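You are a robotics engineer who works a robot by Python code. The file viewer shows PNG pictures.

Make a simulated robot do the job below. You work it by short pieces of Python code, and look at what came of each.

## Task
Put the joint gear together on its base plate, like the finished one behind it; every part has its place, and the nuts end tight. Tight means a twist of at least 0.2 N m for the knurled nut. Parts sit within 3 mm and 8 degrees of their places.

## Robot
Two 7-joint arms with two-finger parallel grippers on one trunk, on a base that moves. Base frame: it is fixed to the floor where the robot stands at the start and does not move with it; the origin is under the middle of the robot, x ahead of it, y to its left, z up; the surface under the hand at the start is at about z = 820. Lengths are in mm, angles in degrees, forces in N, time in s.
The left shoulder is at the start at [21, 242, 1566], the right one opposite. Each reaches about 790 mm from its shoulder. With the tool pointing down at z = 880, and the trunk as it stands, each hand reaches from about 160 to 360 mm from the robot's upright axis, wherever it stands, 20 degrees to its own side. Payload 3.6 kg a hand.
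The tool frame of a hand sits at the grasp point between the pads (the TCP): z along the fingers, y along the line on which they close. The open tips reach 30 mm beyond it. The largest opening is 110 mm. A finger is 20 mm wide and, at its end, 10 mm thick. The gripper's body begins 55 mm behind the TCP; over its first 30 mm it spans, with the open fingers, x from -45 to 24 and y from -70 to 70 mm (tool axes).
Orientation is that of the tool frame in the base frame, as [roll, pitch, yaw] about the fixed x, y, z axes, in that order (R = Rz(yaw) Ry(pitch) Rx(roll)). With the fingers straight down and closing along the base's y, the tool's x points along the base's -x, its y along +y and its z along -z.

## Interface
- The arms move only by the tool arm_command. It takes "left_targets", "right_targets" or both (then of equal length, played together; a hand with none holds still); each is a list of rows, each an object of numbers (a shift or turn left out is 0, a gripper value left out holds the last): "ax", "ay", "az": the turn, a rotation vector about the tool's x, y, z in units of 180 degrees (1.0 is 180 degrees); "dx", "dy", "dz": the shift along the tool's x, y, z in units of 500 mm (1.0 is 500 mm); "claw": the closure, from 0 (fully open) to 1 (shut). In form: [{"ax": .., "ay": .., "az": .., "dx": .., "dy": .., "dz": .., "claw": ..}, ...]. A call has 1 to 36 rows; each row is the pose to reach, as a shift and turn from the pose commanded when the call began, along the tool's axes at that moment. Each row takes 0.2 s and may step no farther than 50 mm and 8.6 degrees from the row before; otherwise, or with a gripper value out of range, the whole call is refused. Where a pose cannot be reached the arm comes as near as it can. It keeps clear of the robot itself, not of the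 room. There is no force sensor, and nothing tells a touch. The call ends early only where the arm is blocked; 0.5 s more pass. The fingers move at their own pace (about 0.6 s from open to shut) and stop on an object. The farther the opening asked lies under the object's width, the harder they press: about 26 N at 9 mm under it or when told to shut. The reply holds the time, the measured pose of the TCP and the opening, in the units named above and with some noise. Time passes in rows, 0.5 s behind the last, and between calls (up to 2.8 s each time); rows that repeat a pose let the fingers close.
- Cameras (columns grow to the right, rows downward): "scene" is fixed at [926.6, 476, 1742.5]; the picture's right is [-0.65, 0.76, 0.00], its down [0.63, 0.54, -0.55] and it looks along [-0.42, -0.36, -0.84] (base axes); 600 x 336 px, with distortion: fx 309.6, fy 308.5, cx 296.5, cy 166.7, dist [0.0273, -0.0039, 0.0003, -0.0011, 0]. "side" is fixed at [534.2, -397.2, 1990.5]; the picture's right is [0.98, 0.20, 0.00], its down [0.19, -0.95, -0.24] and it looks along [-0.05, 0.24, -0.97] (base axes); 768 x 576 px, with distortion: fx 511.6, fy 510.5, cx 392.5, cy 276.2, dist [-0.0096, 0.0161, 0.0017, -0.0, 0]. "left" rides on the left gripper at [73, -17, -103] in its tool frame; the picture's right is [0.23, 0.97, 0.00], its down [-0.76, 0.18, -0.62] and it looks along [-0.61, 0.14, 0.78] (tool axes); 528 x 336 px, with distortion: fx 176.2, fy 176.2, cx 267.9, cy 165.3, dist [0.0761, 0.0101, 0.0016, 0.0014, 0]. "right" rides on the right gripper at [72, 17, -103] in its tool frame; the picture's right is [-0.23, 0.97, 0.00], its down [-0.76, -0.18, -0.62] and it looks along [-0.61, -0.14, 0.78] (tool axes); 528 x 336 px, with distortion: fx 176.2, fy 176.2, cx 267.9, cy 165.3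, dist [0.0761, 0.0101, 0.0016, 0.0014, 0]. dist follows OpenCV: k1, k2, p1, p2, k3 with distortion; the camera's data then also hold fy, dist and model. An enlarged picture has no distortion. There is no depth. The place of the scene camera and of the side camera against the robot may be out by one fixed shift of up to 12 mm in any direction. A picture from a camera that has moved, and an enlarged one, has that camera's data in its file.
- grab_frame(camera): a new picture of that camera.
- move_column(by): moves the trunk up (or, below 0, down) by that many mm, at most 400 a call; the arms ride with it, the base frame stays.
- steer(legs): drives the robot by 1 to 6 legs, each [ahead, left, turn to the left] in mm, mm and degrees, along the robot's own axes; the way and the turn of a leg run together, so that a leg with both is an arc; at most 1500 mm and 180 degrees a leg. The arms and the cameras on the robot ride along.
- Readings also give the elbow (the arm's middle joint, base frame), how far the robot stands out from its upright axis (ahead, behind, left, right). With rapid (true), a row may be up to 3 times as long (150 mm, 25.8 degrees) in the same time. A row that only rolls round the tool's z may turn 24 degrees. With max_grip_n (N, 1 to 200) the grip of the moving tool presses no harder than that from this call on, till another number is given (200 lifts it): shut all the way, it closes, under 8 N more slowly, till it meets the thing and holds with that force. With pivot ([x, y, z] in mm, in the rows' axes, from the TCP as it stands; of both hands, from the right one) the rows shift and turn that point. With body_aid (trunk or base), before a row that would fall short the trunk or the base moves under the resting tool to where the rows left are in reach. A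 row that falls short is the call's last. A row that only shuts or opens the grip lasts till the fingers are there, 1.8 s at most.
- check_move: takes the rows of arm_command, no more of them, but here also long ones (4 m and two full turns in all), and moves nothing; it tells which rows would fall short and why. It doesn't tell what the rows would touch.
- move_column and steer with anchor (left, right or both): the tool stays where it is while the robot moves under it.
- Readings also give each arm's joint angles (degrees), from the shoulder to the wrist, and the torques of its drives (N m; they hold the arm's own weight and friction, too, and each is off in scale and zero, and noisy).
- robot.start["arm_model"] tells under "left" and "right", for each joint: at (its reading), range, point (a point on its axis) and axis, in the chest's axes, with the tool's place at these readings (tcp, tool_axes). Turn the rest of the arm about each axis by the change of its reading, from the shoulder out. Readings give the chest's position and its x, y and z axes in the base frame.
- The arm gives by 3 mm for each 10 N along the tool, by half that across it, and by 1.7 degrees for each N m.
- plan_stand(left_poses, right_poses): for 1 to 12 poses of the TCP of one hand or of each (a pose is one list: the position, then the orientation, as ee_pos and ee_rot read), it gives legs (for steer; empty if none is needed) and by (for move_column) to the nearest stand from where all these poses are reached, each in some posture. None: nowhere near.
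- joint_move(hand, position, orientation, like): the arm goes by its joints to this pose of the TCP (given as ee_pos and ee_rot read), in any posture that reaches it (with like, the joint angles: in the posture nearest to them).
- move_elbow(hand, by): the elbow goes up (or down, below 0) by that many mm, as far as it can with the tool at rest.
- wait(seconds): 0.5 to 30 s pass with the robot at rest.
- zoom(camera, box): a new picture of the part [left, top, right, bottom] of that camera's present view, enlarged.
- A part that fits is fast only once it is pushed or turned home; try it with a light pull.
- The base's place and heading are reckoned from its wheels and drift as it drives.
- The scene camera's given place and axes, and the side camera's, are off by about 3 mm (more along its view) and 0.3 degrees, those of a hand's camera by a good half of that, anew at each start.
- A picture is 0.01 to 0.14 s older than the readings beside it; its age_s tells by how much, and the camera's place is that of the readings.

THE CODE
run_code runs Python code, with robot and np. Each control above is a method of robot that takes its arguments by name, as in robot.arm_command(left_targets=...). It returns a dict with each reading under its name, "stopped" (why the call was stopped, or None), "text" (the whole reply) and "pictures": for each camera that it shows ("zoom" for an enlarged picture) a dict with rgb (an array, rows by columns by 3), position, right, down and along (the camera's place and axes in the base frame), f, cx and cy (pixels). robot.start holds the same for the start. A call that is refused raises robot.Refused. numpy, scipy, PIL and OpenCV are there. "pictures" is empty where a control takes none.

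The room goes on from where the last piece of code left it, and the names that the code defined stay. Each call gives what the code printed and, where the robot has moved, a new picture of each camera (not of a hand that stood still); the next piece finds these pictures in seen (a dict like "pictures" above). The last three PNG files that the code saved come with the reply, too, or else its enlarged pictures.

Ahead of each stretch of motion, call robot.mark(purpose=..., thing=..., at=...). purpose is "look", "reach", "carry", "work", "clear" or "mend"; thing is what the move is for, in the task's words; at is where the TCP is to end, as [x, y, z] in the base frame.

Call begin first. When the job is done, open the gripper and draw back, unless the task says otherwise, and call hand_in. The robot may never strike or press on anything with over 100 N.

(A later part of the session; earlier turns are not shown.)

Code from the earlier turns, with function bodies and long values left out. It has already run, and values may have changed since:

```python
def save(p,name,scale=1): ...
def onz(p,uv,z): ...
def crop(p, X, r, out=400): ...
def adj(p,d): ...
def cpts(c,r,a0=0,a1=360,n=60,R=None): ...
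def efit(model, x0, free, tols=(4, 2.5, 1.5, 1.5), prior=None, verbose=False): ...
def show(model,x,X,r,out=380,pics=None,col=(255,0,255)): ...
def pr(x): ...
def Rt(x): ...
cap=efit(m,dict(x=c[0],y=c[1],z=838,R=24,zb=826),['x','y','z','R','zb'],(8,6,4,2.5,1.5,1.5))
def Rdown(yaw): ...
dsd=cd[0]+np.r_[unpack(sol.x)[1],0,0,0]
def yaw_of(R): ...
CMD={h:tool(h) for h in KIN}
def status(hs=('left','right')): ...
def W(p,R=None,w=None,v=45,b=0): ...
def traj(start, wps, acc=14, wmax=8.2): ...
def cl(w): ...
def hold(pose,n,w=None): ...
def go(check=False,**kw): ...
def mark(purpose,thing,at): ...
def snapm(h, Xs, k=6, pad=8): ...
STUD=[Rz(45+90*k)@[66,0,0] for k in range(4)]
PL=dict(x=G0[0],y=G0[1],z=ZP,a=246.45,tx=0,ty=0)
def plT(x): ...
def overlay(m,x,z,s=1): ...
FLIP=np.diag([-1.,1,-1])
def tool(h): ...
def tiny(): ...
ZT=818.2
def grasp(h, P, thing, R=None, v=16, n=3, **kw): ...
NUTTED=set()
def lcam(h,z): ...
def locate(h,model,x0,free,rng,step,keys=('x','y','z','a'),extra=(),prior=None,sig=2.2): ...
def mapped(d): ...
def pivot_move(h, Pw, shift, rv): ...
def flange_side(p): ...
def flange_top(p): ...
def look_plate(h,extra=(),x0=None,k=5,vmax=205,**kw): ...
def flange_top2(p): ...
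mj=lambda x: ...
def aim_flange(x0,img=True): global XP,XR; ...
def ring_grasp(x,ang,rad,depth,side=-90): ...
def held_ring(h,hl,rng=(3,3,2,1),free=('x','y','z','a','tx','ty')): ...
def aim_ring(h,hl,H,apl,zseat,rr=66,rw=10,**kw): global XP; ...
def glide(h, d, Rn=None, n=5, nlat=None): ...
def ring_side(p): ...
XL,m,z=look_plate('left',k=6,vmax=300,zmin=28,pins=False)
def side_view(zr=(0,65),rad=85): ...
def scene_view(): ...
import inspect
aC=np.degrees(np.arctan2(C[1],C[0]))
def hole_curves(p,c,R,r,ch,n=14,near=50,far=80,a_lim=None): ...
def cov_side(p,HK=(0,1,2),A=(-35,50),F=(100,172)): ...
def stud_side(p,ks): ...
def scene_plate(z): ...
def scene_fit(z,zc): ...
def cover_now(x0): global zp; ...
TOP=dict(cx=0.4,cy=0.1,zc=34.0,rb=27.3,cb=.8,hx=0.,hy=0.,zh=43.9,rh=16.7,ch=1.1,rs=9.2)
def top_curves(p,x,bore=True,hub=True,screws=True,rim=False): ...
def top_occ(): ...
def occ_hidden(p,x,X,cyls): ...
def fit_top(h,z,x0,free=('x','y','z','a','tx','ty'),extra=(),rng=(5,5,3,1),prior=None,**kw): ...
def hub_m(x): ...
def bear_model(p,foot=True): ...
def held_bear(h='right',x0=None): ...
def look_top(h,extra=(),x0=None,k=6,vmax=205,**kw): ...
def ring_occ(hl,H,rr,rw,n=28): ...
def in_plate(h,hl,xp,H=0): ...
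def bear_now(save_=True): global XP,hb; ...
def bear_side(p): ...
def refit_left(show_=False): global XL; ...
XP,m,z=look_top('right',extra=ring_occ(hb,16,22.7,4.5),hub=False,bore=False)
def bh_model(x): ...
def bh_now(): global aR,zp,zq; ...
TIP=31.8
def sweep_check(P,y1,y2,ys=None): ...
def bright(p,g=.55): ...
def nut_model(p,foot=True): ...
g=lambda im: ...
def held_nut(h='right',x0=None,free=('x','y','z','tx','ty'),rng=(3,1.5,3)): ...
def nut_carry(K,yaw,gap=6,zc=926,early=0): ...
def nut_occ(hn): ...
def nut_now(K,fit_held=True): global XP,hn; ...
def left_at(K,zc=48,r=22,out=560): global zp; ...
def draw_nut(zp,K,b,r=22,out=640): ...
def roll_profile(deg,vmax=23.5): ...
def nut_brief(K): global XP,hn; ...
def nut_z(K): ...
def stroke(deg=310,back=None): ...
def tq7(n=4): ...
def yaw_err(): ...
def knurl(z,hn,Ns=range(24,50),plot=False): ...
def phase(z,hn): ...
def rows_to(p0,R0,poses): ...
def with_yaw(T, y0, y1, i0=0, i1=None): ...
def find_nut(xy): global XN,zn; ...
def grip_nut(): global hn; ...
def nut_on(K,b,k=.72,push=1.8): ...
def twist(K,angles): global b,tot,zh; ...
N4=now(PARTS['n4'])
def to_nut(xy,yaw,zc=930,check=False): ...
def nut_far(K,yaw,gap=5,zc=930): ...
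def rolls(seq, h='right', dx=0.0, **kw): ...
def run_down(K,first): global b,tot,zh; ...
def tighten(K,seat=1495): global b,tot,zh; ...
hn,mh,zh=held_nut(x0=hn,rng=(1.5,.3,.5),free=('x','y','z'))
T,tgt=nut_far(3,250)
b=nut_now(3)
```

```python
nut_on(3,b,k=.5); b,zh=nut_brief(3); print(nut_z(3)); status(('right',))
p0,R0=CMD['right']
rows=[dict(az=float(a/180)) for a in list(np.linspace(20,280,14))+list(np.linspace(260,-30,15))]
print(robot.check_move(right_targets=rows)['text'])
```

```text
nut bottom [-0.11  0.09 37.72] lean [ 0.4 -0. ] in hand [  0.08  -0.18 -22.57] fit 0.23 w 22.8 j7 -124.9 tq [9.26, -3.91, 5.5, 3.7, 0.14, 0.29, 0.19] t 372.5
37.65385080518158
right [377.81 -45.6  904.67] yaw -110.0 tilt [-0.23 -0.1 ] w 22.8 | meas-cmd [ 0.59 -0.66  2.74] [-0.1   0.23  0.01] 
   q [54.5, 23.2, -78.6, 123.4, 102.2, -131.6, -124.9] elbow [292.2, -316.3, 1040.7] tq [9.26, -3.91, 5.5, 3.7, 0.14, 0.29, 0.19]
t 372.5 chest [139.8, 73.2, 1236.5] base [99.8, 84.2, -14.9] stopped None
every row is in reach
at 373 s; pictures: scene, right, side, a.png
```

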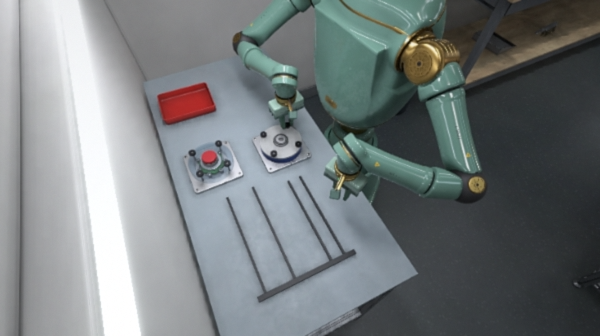

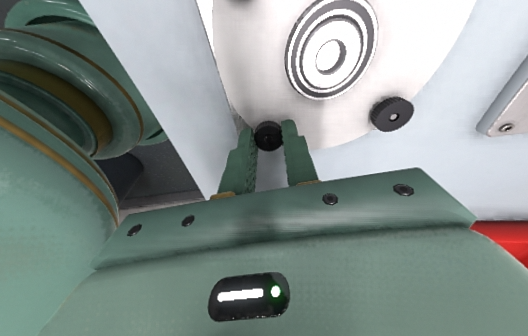

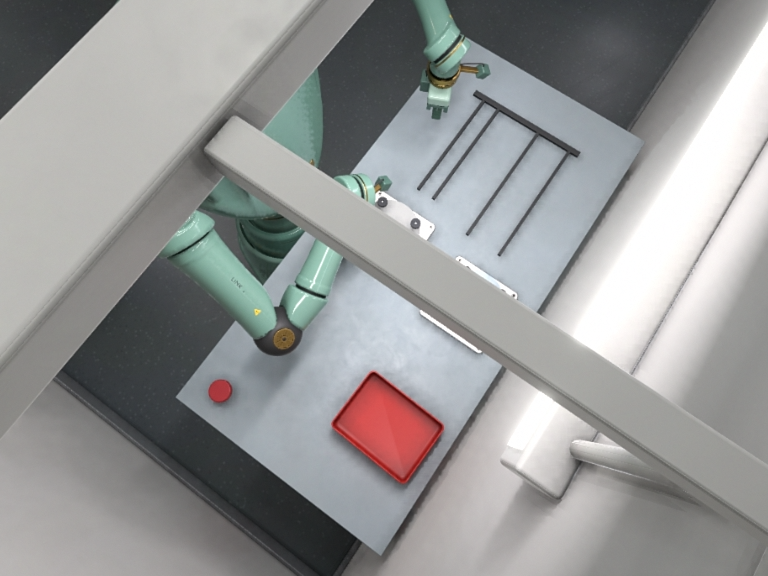

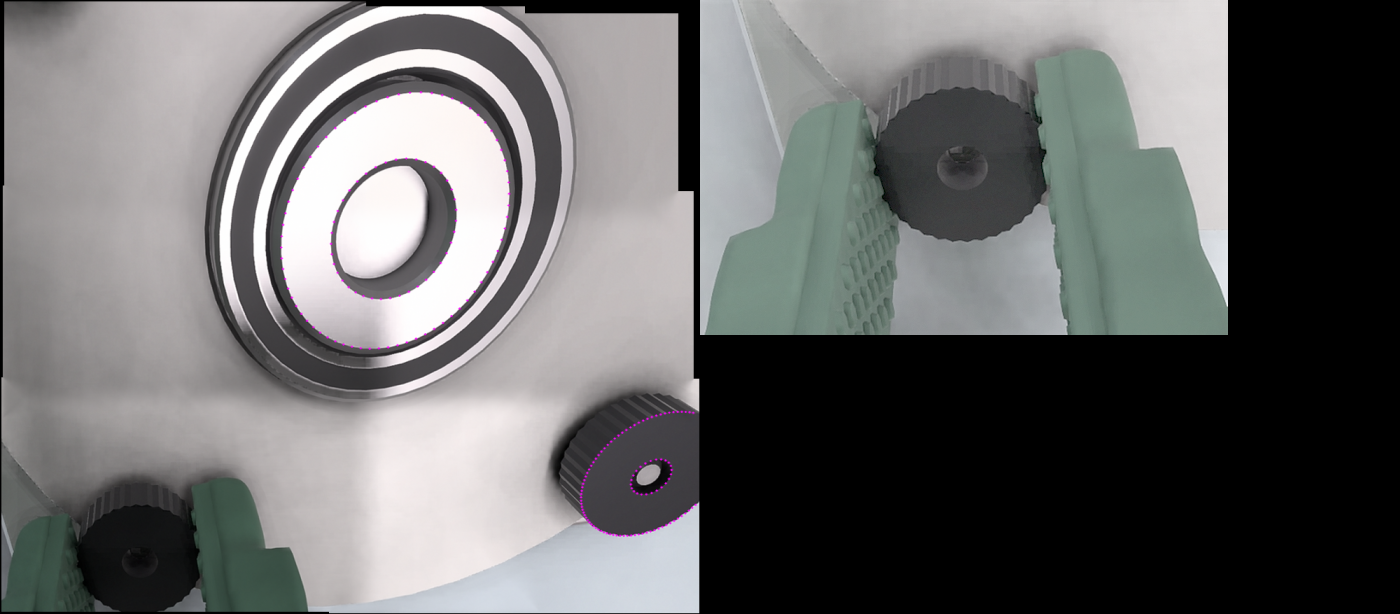

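```python
run_down(3,283)
```

```text
nut bottom [ 0.1   0.16 36.67] lean [0.2 0.2] in hand [  0.45  -0.24 -22.94] fit 0.37 w 22.8 j7 154.3 tq [10.49, -2.89, 6.05, 3.69, 0.85, 0.17, 0.18] t 375.7
   turned 283 z 37.1
nut bottom [ 0.09  0.24 35.74] lean [0.2 0.1] in hand [  1.17  -0.22 -21.2 ] fit 0.33 w 22.3 j7 154.2 tq [12.73, -2.37, 7.66, 4.09, 0.51, -0.33, 0.16] t 383.4
   turned 593 z 36.22
nut bottom [ 0.12  0.23 35.16] lean [0.1 0.1] in hand [  0.78  -0.2  -22.33] fit 0.42 w 22.3 j7 154.0 tq [11.04, -2.6, 6.5, 4.29, 0.98, 0.09, 0.2] t 391.0
   turned 903 z 35.63
nut bottom [ 0.07  0.15 34.31] lean [ 0. -0.] in hand [  0.76  -0.25 -23.82] fit 0.34 w 22.1 j7 154.2 tq [11.48, -1.72, 6.17, 3.57, 0.42, -0.27, 0.19] t 398.6
   turned 1213 z 34.58
at 399 s; pictures: scene, right, side, a.png
```

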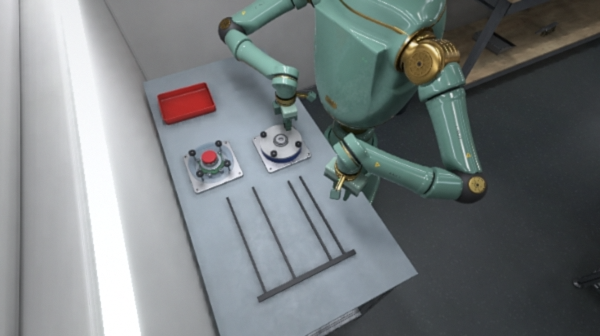

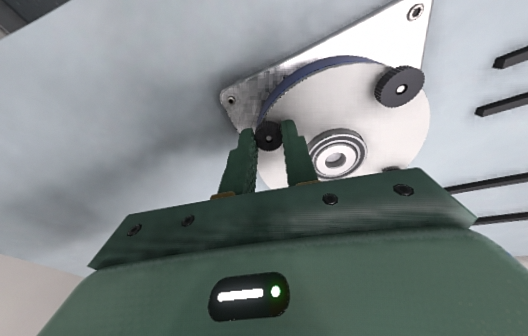

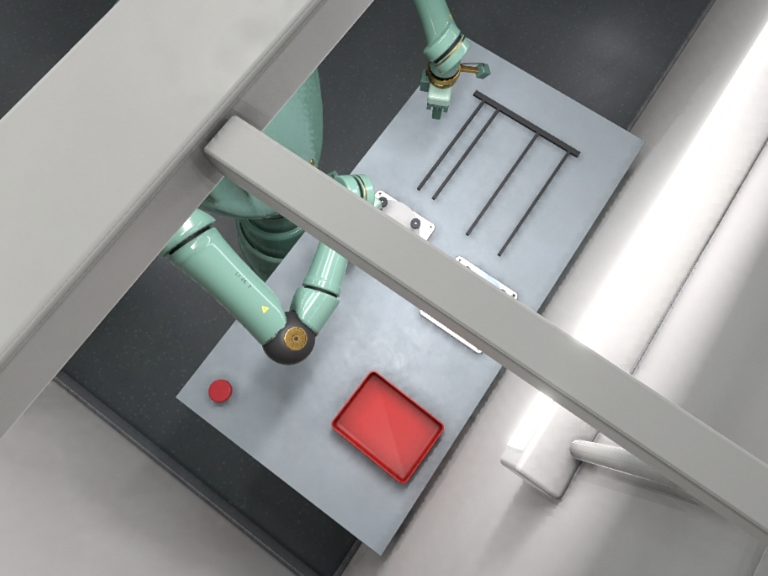

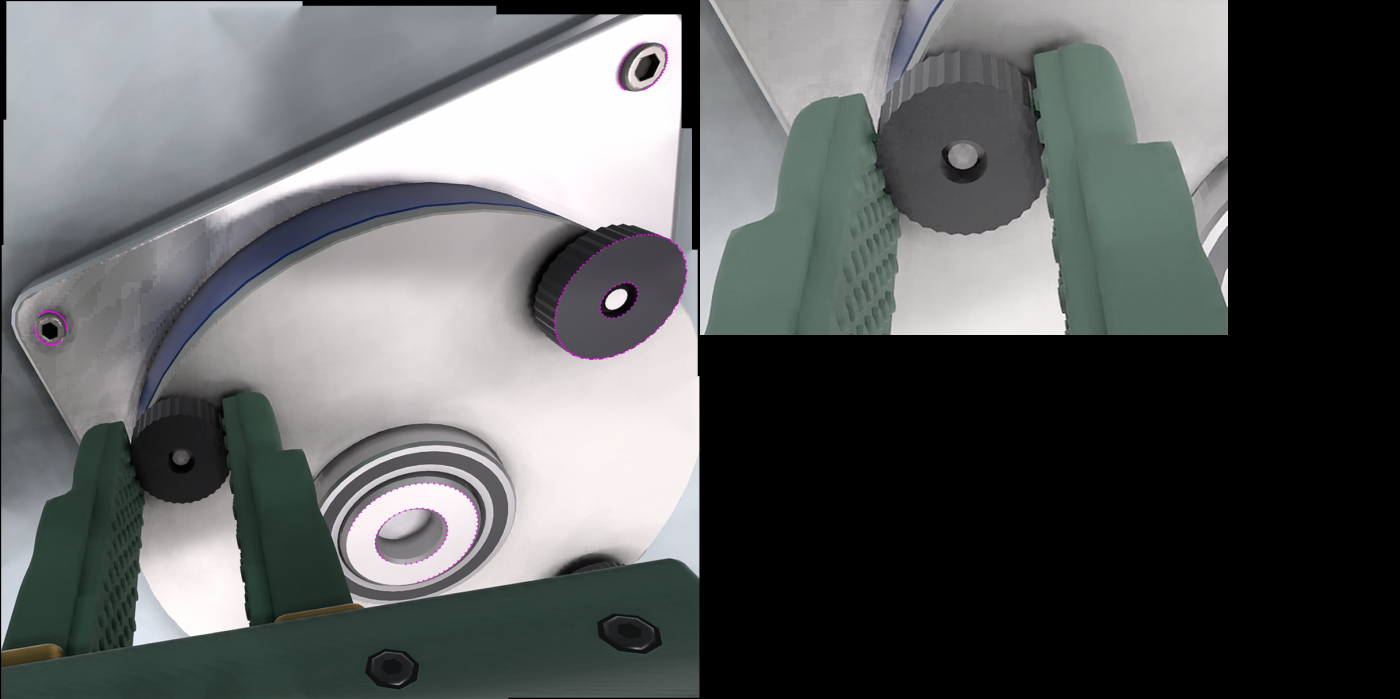

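```python
tighten(3); print(nut_z(3))
```

```text
nut bottom [ 0.    0.41 33.13] lean [-0.2 -0.1] in hand [  1.15  -0.23 -24.99] fit 0.26 w 22.3 j7 128.8 tq [11.63, -2.18, 7.32, 3.41, 0.38, -0.22, 0.34] t 405.8
z 33.81 phase strength 9.3
nut bottom [ 0.09  0.3  33.33] lean [-0.3 -0.1] in hand [  1.61  -0.22 -25.06] fit 0.31 w 22.5 j7 142.7 tq [11.6, -2.06, 7.5, 3.07, 0.49, -0.11, 0.42] t 407.4
hand turned 14.3, nut turned (mod 10) 0.23, torque over idle 0.24, lag 0.50
33.8093785431265
at 407 s; pictures: scene, right, side, a.png
```

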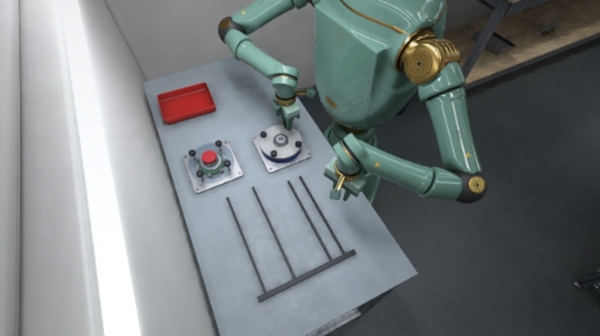

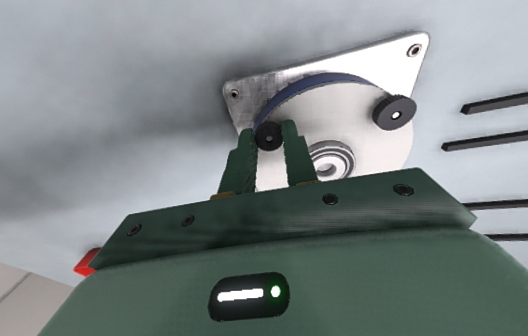

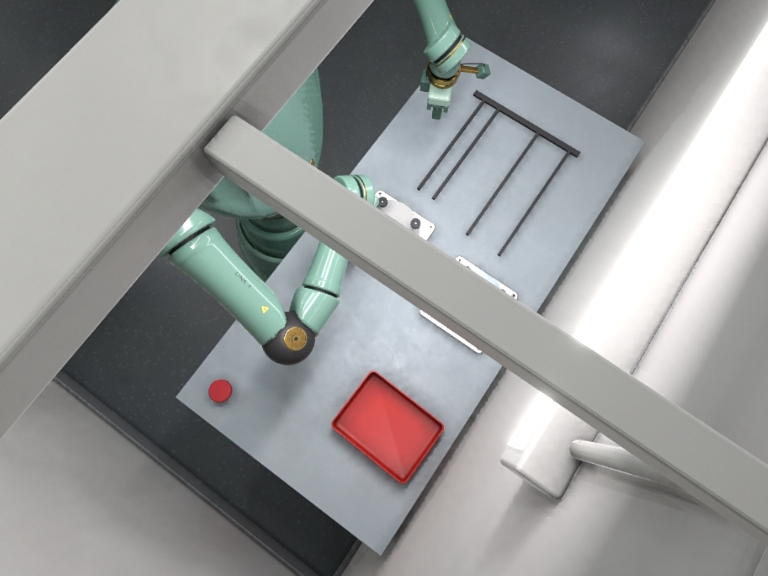

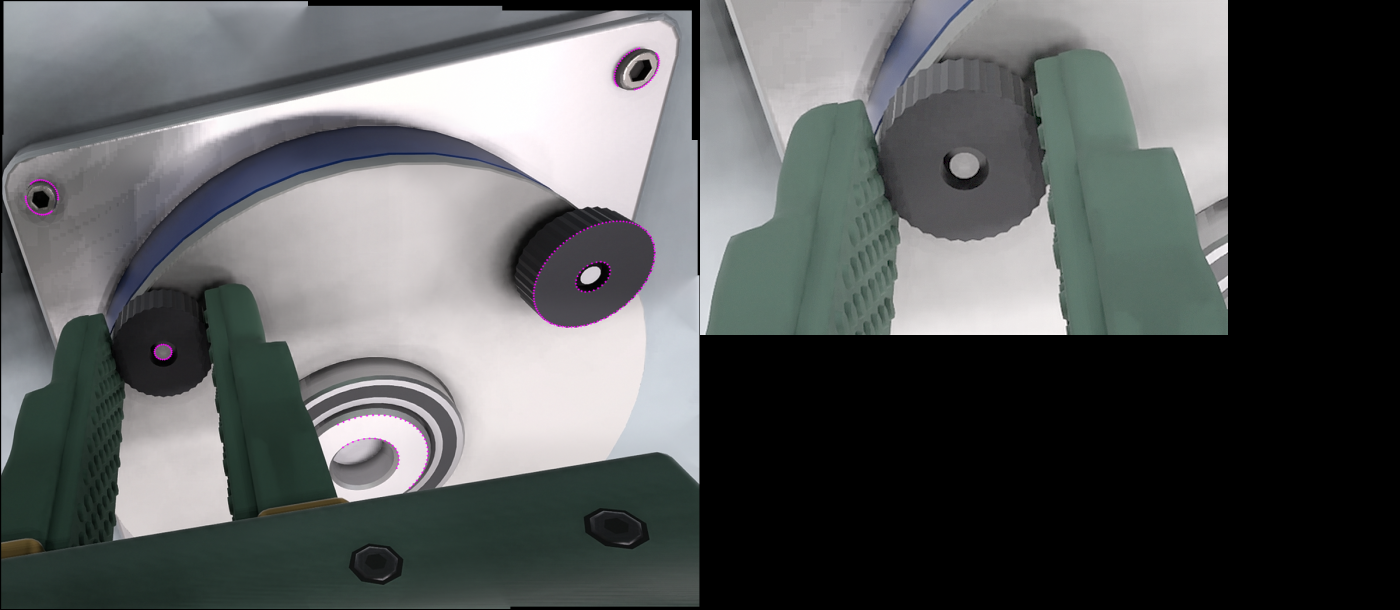

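```python
NUTTED.add(3)
CP=mapped(cap); print(CP,ZT)
p,R=CMD['right']; y0=yaw_of(R); print(y0)
Pc=np.array([CP['x'],CP['y'],CP['z']+TIP-7.5])
T=traj(CMD['right'],[W([p[0],p[1],928],b=14),W([Pc[0],Pc[1],928],b=40,v=42),W(Pc+[0,0,24],v=25)],acc=11)
T=hold((p,R),1,w=38)+with_yaw(T,y0,10,0,len(T)-1)
T=[(q[0],q[1],q[2] if i<4 else cl(72)) for i,q in enumerate(T)]
go(right=T+[(Pc-[0,0,2],Rdown(10),None)],check=True)
```

```text
{'x': np.float64(146.83762901291465), 'y': np.float64(-450.93385550912853), 'z': np.float64(837.3047103428785), 'R': np.float64(24.887431144815572), 'zb': np.float64(826.0621988425463)} 818.8908699546141
-22.499999999999712
rows 17 max turn a row 2.3
19 rows: right hand would fall short: row 8, 9, 10, 11, 12, 13, 14, 15, 16, 17, 18 (row 8: joint 4 at its end (1 is at the shoulder); short by 40.0 mm and 2.0 degrees; another posture of the arm reaches the last pose; with body_aid the robot looks for a place from which the rows are in reach)
at 407 s; pictures: scene, side
```

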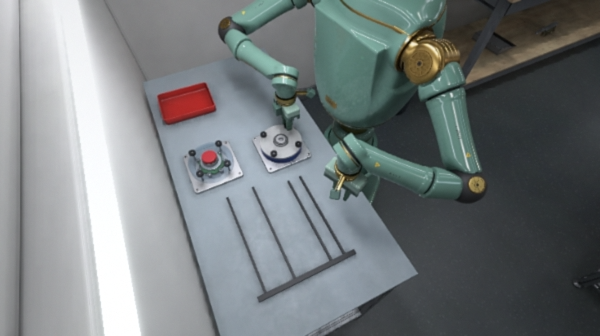

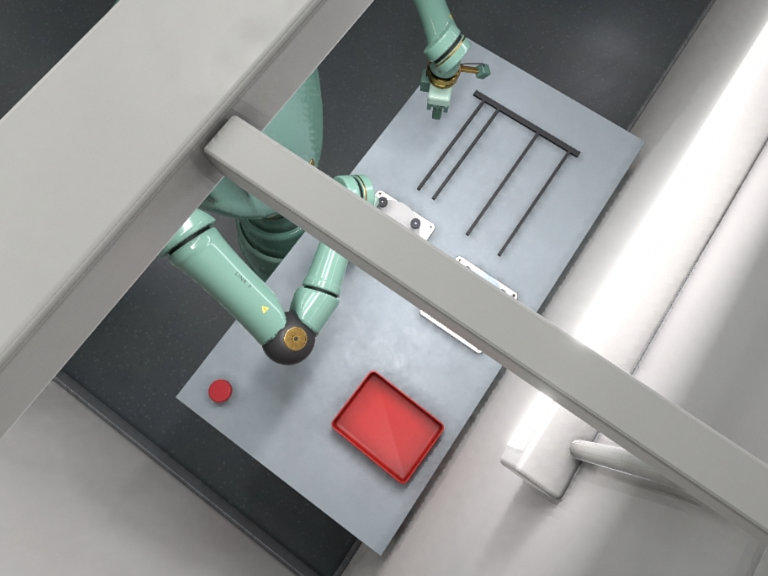

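```python
VIA=np.array([335.,-345.])
T=traj(CMD['right'],[W([p[0],p[1],928],b=14),W([VIA[0],VIA[1],920],b=110,v=42),W([Pc[0],Pc[1],915],b=30,v=42),W(Pc+[0,0,24],v=25)],acc=11)
T=hold((p,R),1,w=38)+with_yaw(T,y0,10,0,len(T)-1)
T=[(q[0],q[1],q[2] if i<4 else cl(72)) for i,q in enumerate(T)]
print([(np.round(q[0]).astype(int).tolist()) for q in T])
r=go(right=T+[(Pc-[0,0,2],Rdown(10),None)],check=True); tiny()
```

```text
rows 17 max turn a row 2.3
[[377, -45, 902], [377, -45, 907], [377, -47, 923], [373, -72, 927], [368, -109, 926], [362, -150, 925], [357, -191, 924], [351, -232, 923], [343, -273, 922], [327, -311, 921], [305, -345, 920], [275, -375, 919], [241, -398, 918], [205, -418, 917], [172, -437, 916], [152, -448, 906], [147, -451, 891], [147, -451, 886]]
19 rows: every row is in reach
at 407 s; pictures: scene, side
```

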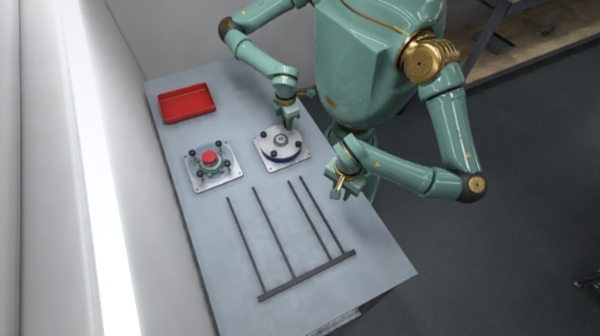

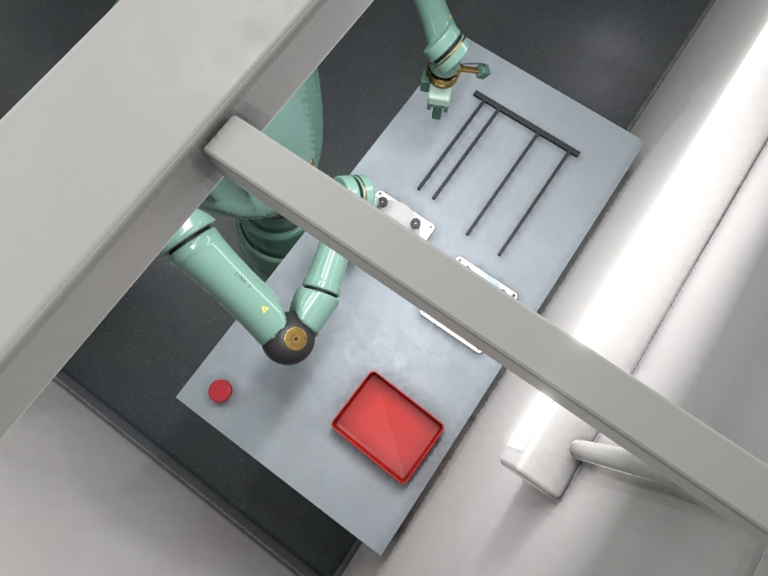

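```python
sd=adj(seen['side'],dsd); u=np.array([np.cos(np.radians(66.2)),np.sin(np.radians(66.2))])
Wp=onz(sd,np.array([[66.,386],[200,486],[300,560]]),0); print(Wp,Wp[:,:2]@u)
print(onz(sd,np.array([[178.,397],[381,555]]),817.5)[:,:2]@u)
S=np.array([96,-164.]); print('elbow reach bound',S@u-330)
```

```text
[[-704.68 -580.8    -0.  ]
 [-100.28 -822.89    0.  ]
 [ 315.43 -987.01    0.  ]] [-815.78 -793.38 -775.79]
[-415.38 -413.87]
elbow reach bound -441.3130370775418
at 407 s; pictures: none, as the robot has not moved
```

```python
mark('reach','red cap',Pc); go(right=T); status(('right',))
zc_=snapm('right',np.r_[cpts([CP['x'],CP['y'],CP['z']],31,n=12),cpts([CP['x'],CP['y'],CP['z']-18],31,n=12)],k=6)
def cap_model(p,foot=True):
    def m(x):
        c=np.array([x['x'],x['y'],x['z']]); R=Rt(x); d=R.T@(p['position']-c); a=np.degrees(np.arctan2(d[1],d[0]))
        out=[(p,cpts(c,x['rt'],a-70,a+70,50,R)),(p,cpts(c-R[:,2]*x['c'],x['R'],a+95,a+265,60,R)),(p,cpts(c-R[:,2]*x['c'],x['R'],a-70,a+70,50,R))]
        if foot: out.append((p,cpts(c-R[:,2]*x['h'],x['R'],a-60,a+60,50,R)))
        return out
    return m
save(zc_['rgb'],'a.png',900/zc_['rgb'].shape[1])
```

```text
right [ 146.3  -451.41  885.97] yaw 9.9 tilt [-0.11 -0.19] w 72.4 | meas-cmd [-0.54 -0.48  0.36] [-0.19  0.11 -0.07] 
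   q [55.0, 112.0, -98.3, 124.8, 85.9, -50.9, 8.1] elbow [-43.6, -436.1, 1290.1] tq [-0.17, 5.37, 5.99, 1.31, 0.23, -0.12, 0.15]
t 411.7 chest [139.9, 73.8, 1235.5] base [99.8, 84.3, -14.9] stopped None
at 412 s; pictures: scene, right, side, a.png
```

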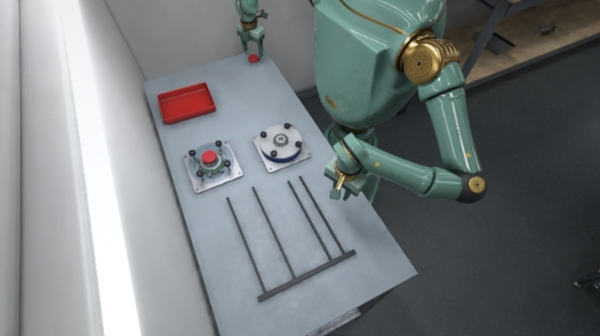

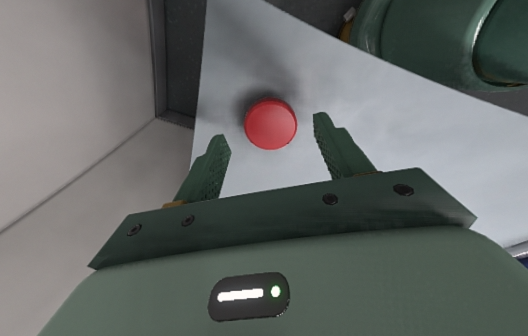

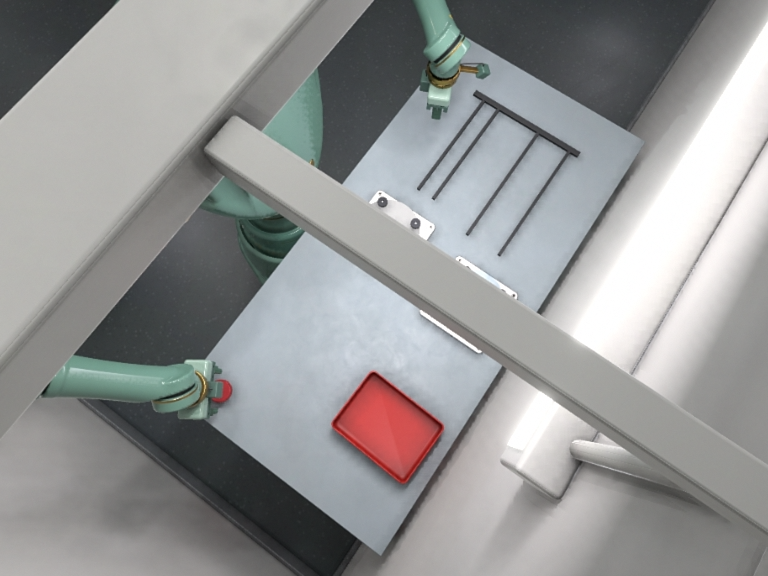

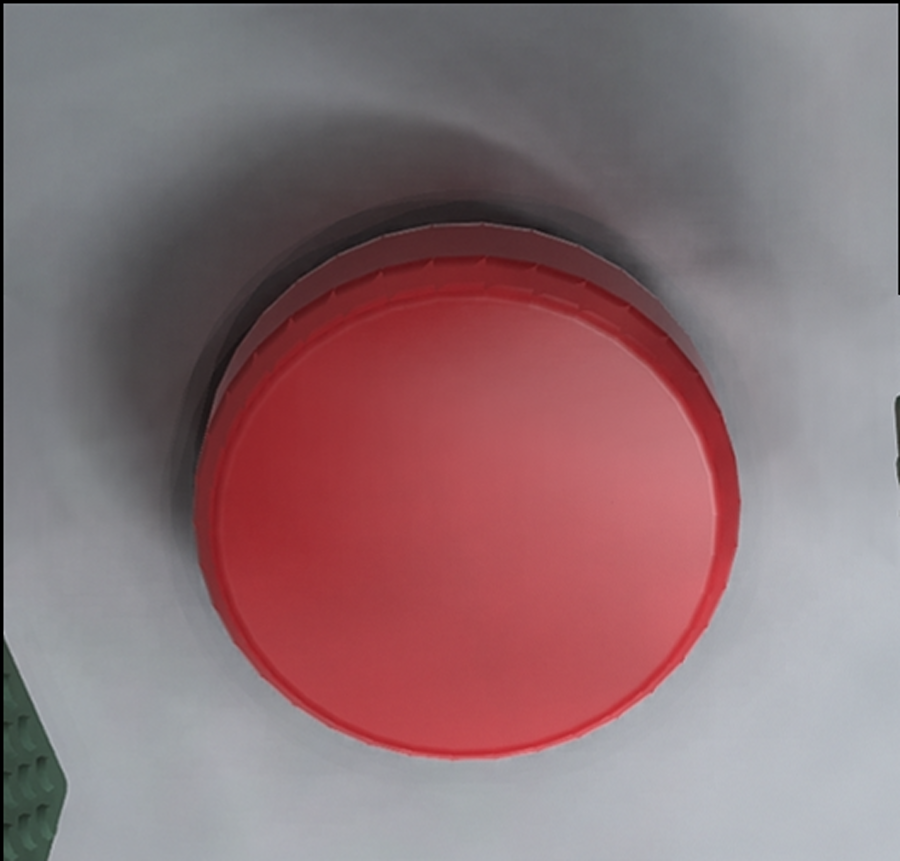

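```python
def cap_model(p,foot=True):
    # x,y,z: centre of the wall's upper edge
    def m(x):
        c=np.array([x['x'],x['y'],x['z']]); R=Rt(x); d=R.T@(p['position']-c); a=np.degrees(np.arctan2(d[1],d[0]))
        out=[(p,cpts(c,x['R'],a-65,a+65,50,R)),(p,cpts(c,x['R'],a+85,a+275,80,R))]
        if foot: out.append((p,cpts(c-R[:,2]*x['h'],x['R'],a-55,a+55,50,R)))
        return out
    return m
x0=dict(x=CP['x'],y=CP['y'],z=CP['z'],R=24.92,h=10,tx=0,ty=0)
x,m=locate('right',cap_model(zc_),x0,('x','y','z','h'),(5,5,3),(.5,.5,1),keys=('x','y','z')); pr(x); XC=x
save(overlay(m,x,zc_,900/zc_['rgb'].shape[1]),'a.png'); print(ZT,tool('right')[0])
```

```text
{'x': 150.05, 'y': -450.21, 'z': 835.87, 'R': 24.92, 'h': 8.52, 'tx': 0.0, 'ty': 0.0, '_s': 2.13, '_e': 0.18, '_n': 0.99}
818.8908699546141 [ 146.3  -451.41  885.97]
at 412 s; pictures: a.png
```

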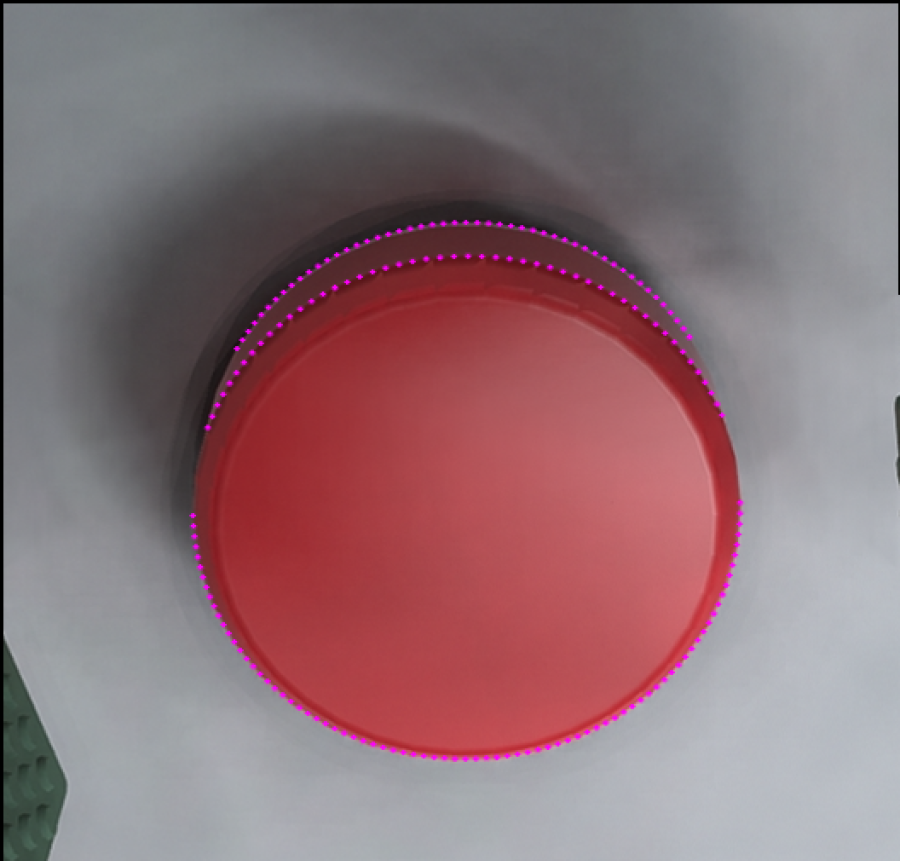

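```python
p,R=tool('right'); P=np.array([XC['x'],XC['y'],XC['z']-7.3+TIP]); P[:2]=p[:2]+.9*(P[:2]-p[:2])
grasp('right',P,'red cap',n=1)
def held_cap(x0=None,rng=(3,2,3),h='right'):
    p,R=tool(h); x0=x0 or dict(XC,x=0,y=0,z=-24.5,tx=0,ty=0)
    c=p+R@FLIP@[x0['x'],x0['y'],x0['z']]
    z=lcam(h,snapm(h,np.r_[cpts(c,29,n=12),cpts(c-[0,0,10],29,n=12)],k=6))
    x,m=locate(h,cap_model(z),x0,('x','y','z','tx','ty'),rng,(.5,.5,.5),keys=('x','y','z'),prior=dict(tx=.3,ty=1.5)); pr(x); return x,m,z
hc,m,z=held_cap(); save(overlay(m,hc,z,800/z['rgb'].shape[1]),'a.png'); status(('right',))
```

```text
grip 48.9 at [ 149.08 -450.07  860.72]
{'x': 0.18, 'y': -0.07, 'z': -24.98, 'R': 24.92, 'h': 8.52, 'tx': 0.13, 'ty': 0.01, '_s': 2.63, '_e': 0.26, '_n': 0.84}
right [ 149.08 -450.07  860.72] yaw 9.9 tilt [-0.23 -0.21] w 48.9 | meas-cmd [-1.13 -0.22  0.71] [-0.21  0.23 -0.09] 
   q [54.1, 107.6, -100.8, 122.0, 81.3, -47.8, 10.9] elbow [-32.1, -448.9, 1276.9] tq [0.58, 5.51, 5.72, 1.46, 0.2, -0.01, 0.18]
t 413.8 chest [140.0, 73.9, 1235.5] base [99.8, 84.3, -14.9] stopped None
at 414 s; pictures: scene, right, side, a.png
```

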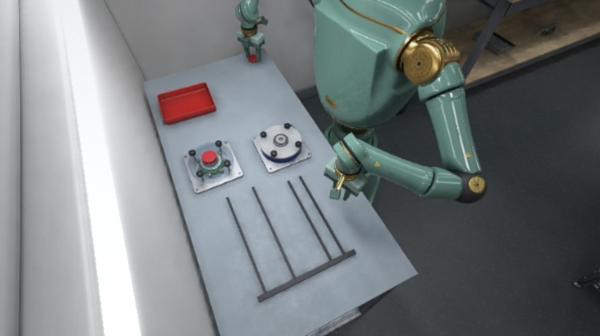

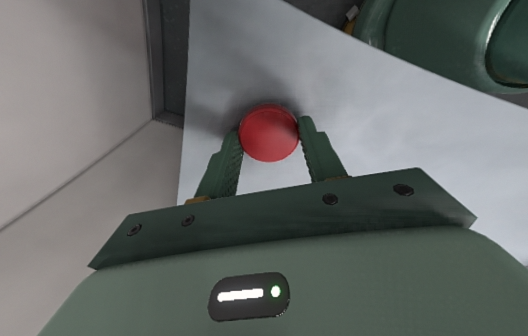

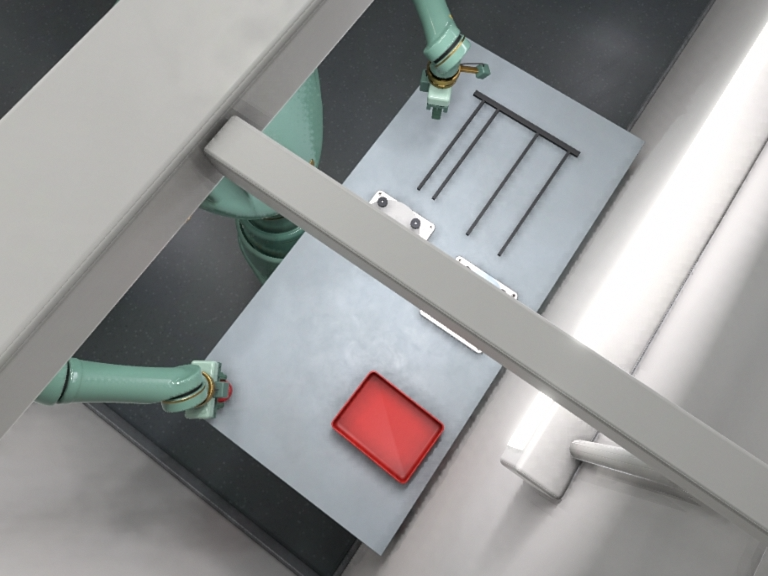

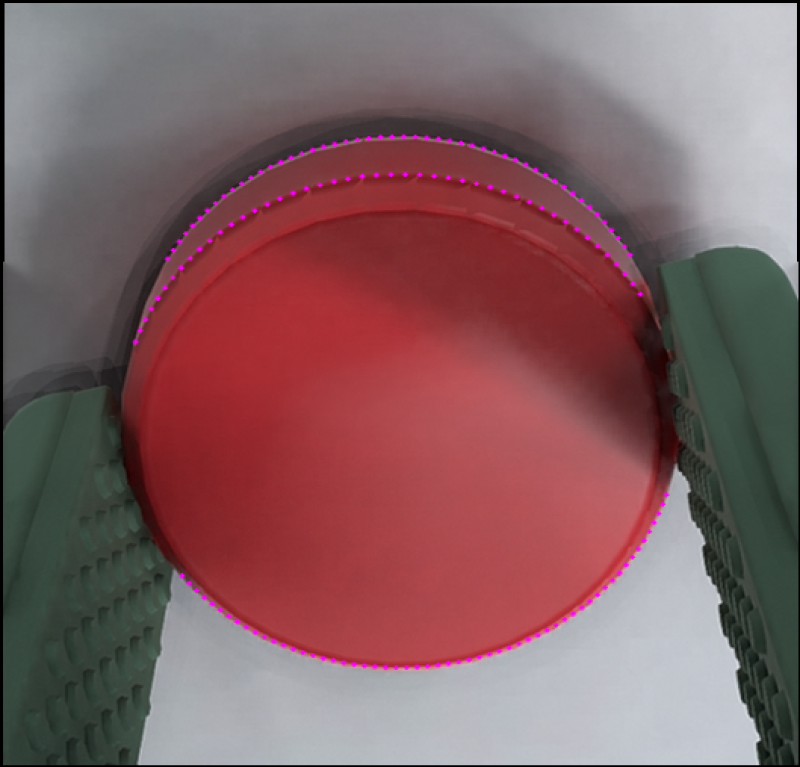

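```python
c,Rp=plT(PL); Rn=Rdown(66); p,R=CMD['right']; y0=yaw_of(R)
tgt=c+Rp@[TOP['hx'],TOP['hy'],44+6+17]-Rn@FLIP@[hc['x'],hc['y'],hc['z']]-[0,0,1]
T=traj(CMD['right'],[W([p[0],p[1],925],b=40),W([VIA[0]+15,VIA[1],932],b=130,v=40),W([tgt[0],tgt[1],938],b=14,v=38),W(tgt,v=15)],acc=9)
T=with_yaw(T,y0,66,1,len(T)-2)
print([(np.round(q[0]).astype(int).tolist()) for q in T])
r=go(right=T,check=True); assert 'every row' in r['text']
mark('carry','red cap',tgt-[0,0,14.5]); go(right=T)
def cap_now():
    global hc,XP
    hc,mh,zh=held_cap(x0=hc,rng=(1,1,1.5))
    XP,m,z=look_top('right',extra=[(-hc['x'],hc['y'],-hc['z']-2,-hc['z']+8.5,25)],hub=False,bore=False); pr(XP)
    b,l=in_plate('right',hc,XP,17); u,_=in_plate('right',hc,XP,8.5); print('peg foot',b,'underside z',round(u[2],2),'lean',l)
    save(overlay(m,XP,z,900/max(z['rgb'].shape[:2])),'a.png'); status(('right',)); return b
b=cap_now()
LSTUD=[]
zp=refit_left(); save(crop(zp,np.array([0,0,50.]),42,700),'b.png')
```

```text
rows 21 max turn a row 3.5
[[150, -450, 864], [150, -450, 876], [151, -449, 897], [165, -442, 920], [196, -426, 927], [230, -408, 928], [263, -390, 929], [294, -368, 930], [322, -341, 931], [344, -312, 932], [362, -281, 933], [376, -247, 934], [386, -213, 934], [396, -178, 935], [405, -143, 936], [415, -108, 936], [424, -73, 937], [431, -46, 938], [437, -27, 936], [438, -22, 926], [438, -22, 922]]
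21 rows: every row is in reach
{'x': 0.09, 'y': -0.04, 'z': -24.69, 'R': 24.92, 'h': 8.52, 'tx': 0.0, 'ty': -0.19, '_s': 3.05, '_e': 0.24, '_n': 0.84}
{'x': 440.47, 'y': -20.14, 'z': 830.82, 'a': 246.16, 'tx': -0.04, 'ty': -0.04, '_s': 3.13, '_e': 0.37, '_n': 0.73}
peg foot [ 1.07 -3.07 50.13] underside z 58.63 lean [ 0.23 -0.04]
right [437.03 -19.94 922.64] yaw 65.7 tilt [ 0.09 -0.03] w 48.9 | meas-cmd [-1.1   1.64  0.77] [-0.03 -0.09 -0.26] 
   q [71.4, 17.0, -88.0, 110.9, 103.7, -114.2, 50.2] elbow [348.7, -296.0, 1107.9] tq [12.88, -2.8, 8.29, 3.7, 0.1, 0.03, 0.15]
t 418.3 chest [139.1, 75.0, 1236.7] base [99.8, 84.3, -14.9] stopped None
{'x': 437.48, 'y': -19.09, 'z': 830.35, 'a': 245.89, 'tx': 0.57, 'ty': -0.15, '_s': 3.55, '_e': 0.31, '_n': 0.99}
at 418 s; pictures: scene, right, side, a.png, b.png
```

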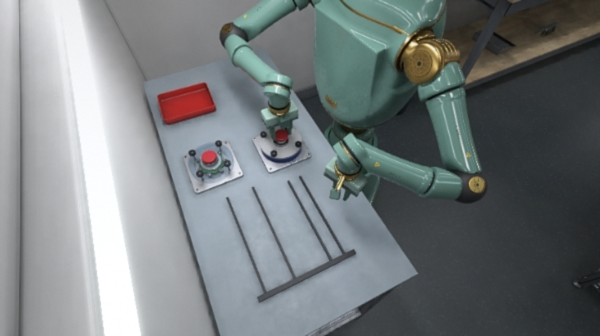

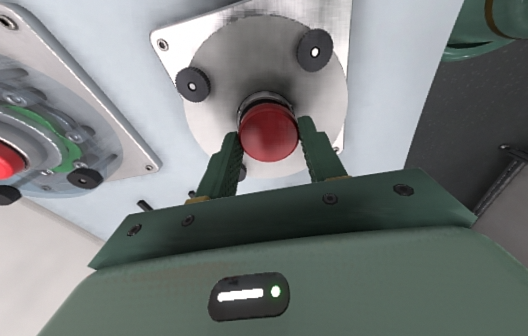

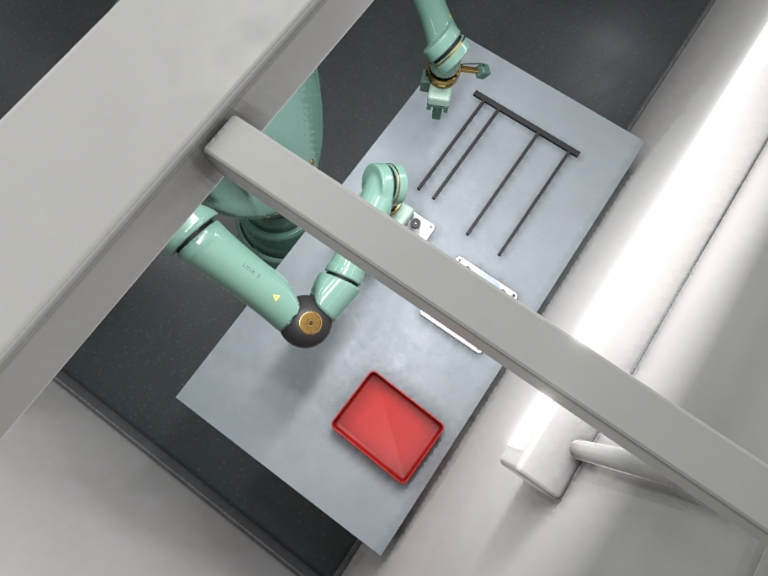

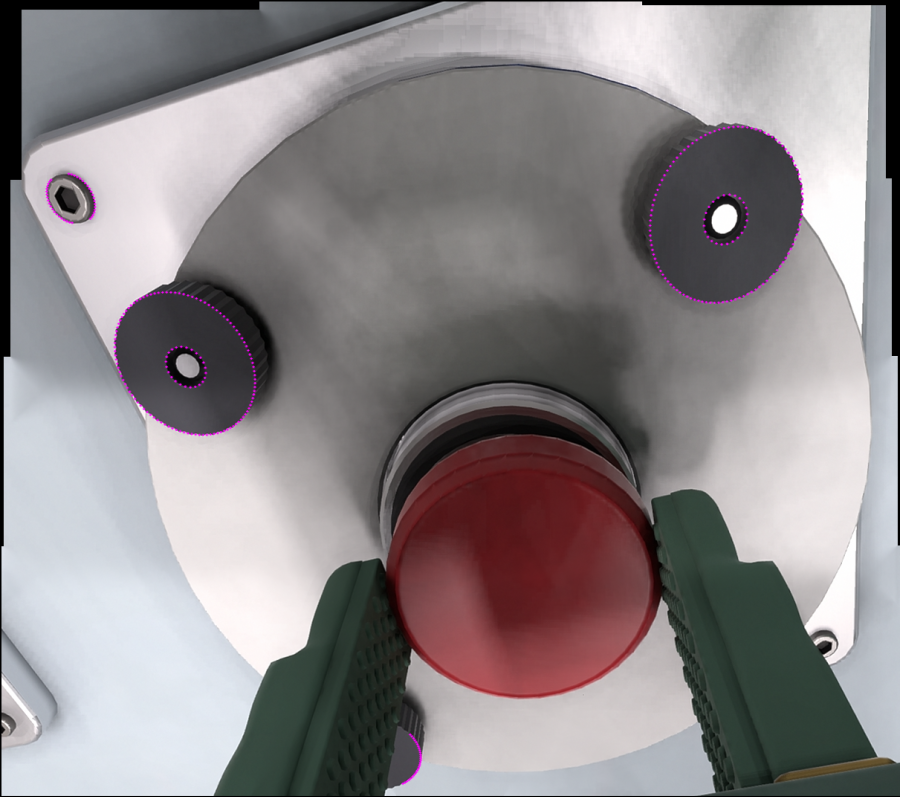

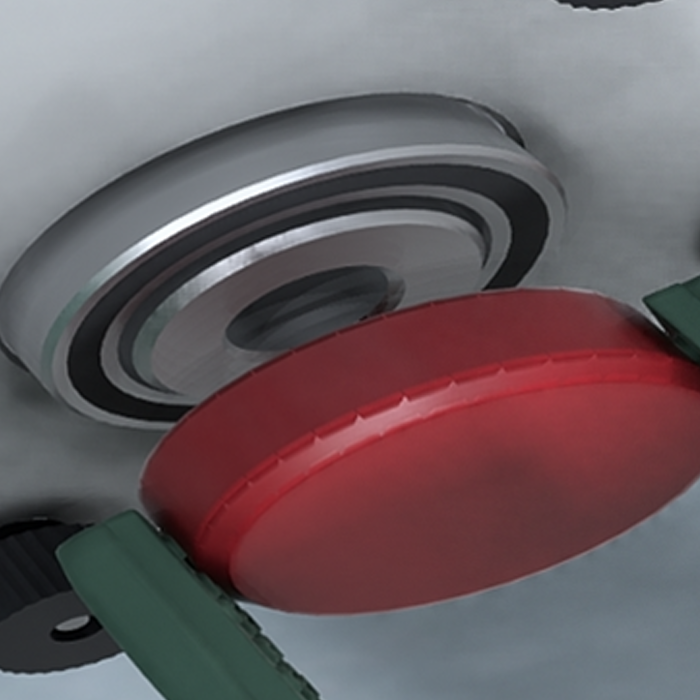

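```python
c,Rp=plT(XP)
go(right=glide('right',Rp@np.array([-.5,2.25,-4.3]),n=4,nlat=3))
b=cap_now()
XL.update(a=246.15,tx=-.1,ty=0.)
exec(inspect.getsource(refit_left).replace("            if k in NUTTED: continue\n","            if k in NUTTED:\n                add(cpts(STUD[k]+[0,0,46.85],11.82,n=72),.5); add(cpts(STUD[k]+[0,0,46.85],3.36,n=20),.7); continue\n"))
LSTUD=[1,2]
zp=refit_left()
def capl(x):
    cc=np.array([x['x'],x['y'],x['z']]); h_=np.array([x['hx'],x['hy'],44.])
    return [(zp,cpts(cc-[0,0,8.52],24.92,aC-60,aC+70,50)),(zp,cpts(cc,24.92,aC-60,aC+70,50)),(zp,cpts(h_,16.75,aC-60,aC+60,40)),(zp,cpts(h_-[0,0,1.9],24.59,aC-80,aC+80,40)),(zp,cpts(h_-[0,0,1.9],21.02,aC-80,aC+80,40))]
x=efit(capl,dict(x=b[0],y=b[1],z=b[2]+17,hx=.3,hy=-.2),['y','z','hx','hy'],(3,2,1.5)); pr(x)
save(show(capl,x,np.array([0,0,50.]),40,out=700)[0],'b.png')
```

```text
{'x': 0.1, 'y': -0.03, 'z': -24.74, 'R': 24.92, 'h': 8.52, 'tx': -0.13, 'ty': -0.25, '_s': 3.16, '_e': 0.22, '_n': 0.84}
{'x': 439.83, 'y': -20.3, 'z': 830.91, 'a': 246.08, 'tx': -0.02, 'ty': 0.03, '_s': 3.2, '_e': 0.33, '_n': 0.73}
peg foot [ 0.54  1.   44.7 ] underside z 53.2 lean [ 0.29 -0.26]
right [440.34 -21.29 917.35] yaw 65.6 tilt [ 0.1  -0.03] w 48.9 | meas-cmd [-0.06  0.74 -0.23] [-0.03 -0.1  -0.43] 
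   q [70.7, 16.9, -87.9, 109.8, 102.6, -113.8, 48.9] elbow [350.0, -296.1, 1105.5] tq [13.69, -3.76, 8.63, 3.3, 0.28, -0.05, 0.12]
t 419.3 chest [139.1, 75.0, 1236.7] base [99.8, 84.3, -14.9] stopped None
Traceback (most recent call last):
  File "code191", line 6, in <module>
    exec(inspect.getsource(refit_left).replace("            if k in NUTTED: continue\n","            if k in NUTTED:\n                add(cpts(STUD[k]+[0,0,46.85],11.82,n=72),.5); add(cpts(STUD[k]+[0,0,46.85],3.36,n=20),.7); continue\n"))
         ~~~~~~~~~~~~~~~~~^^^^^^^^^^^^
OSError: could not get source code
at 419 s; pictures: scene, right, side, a.png
```

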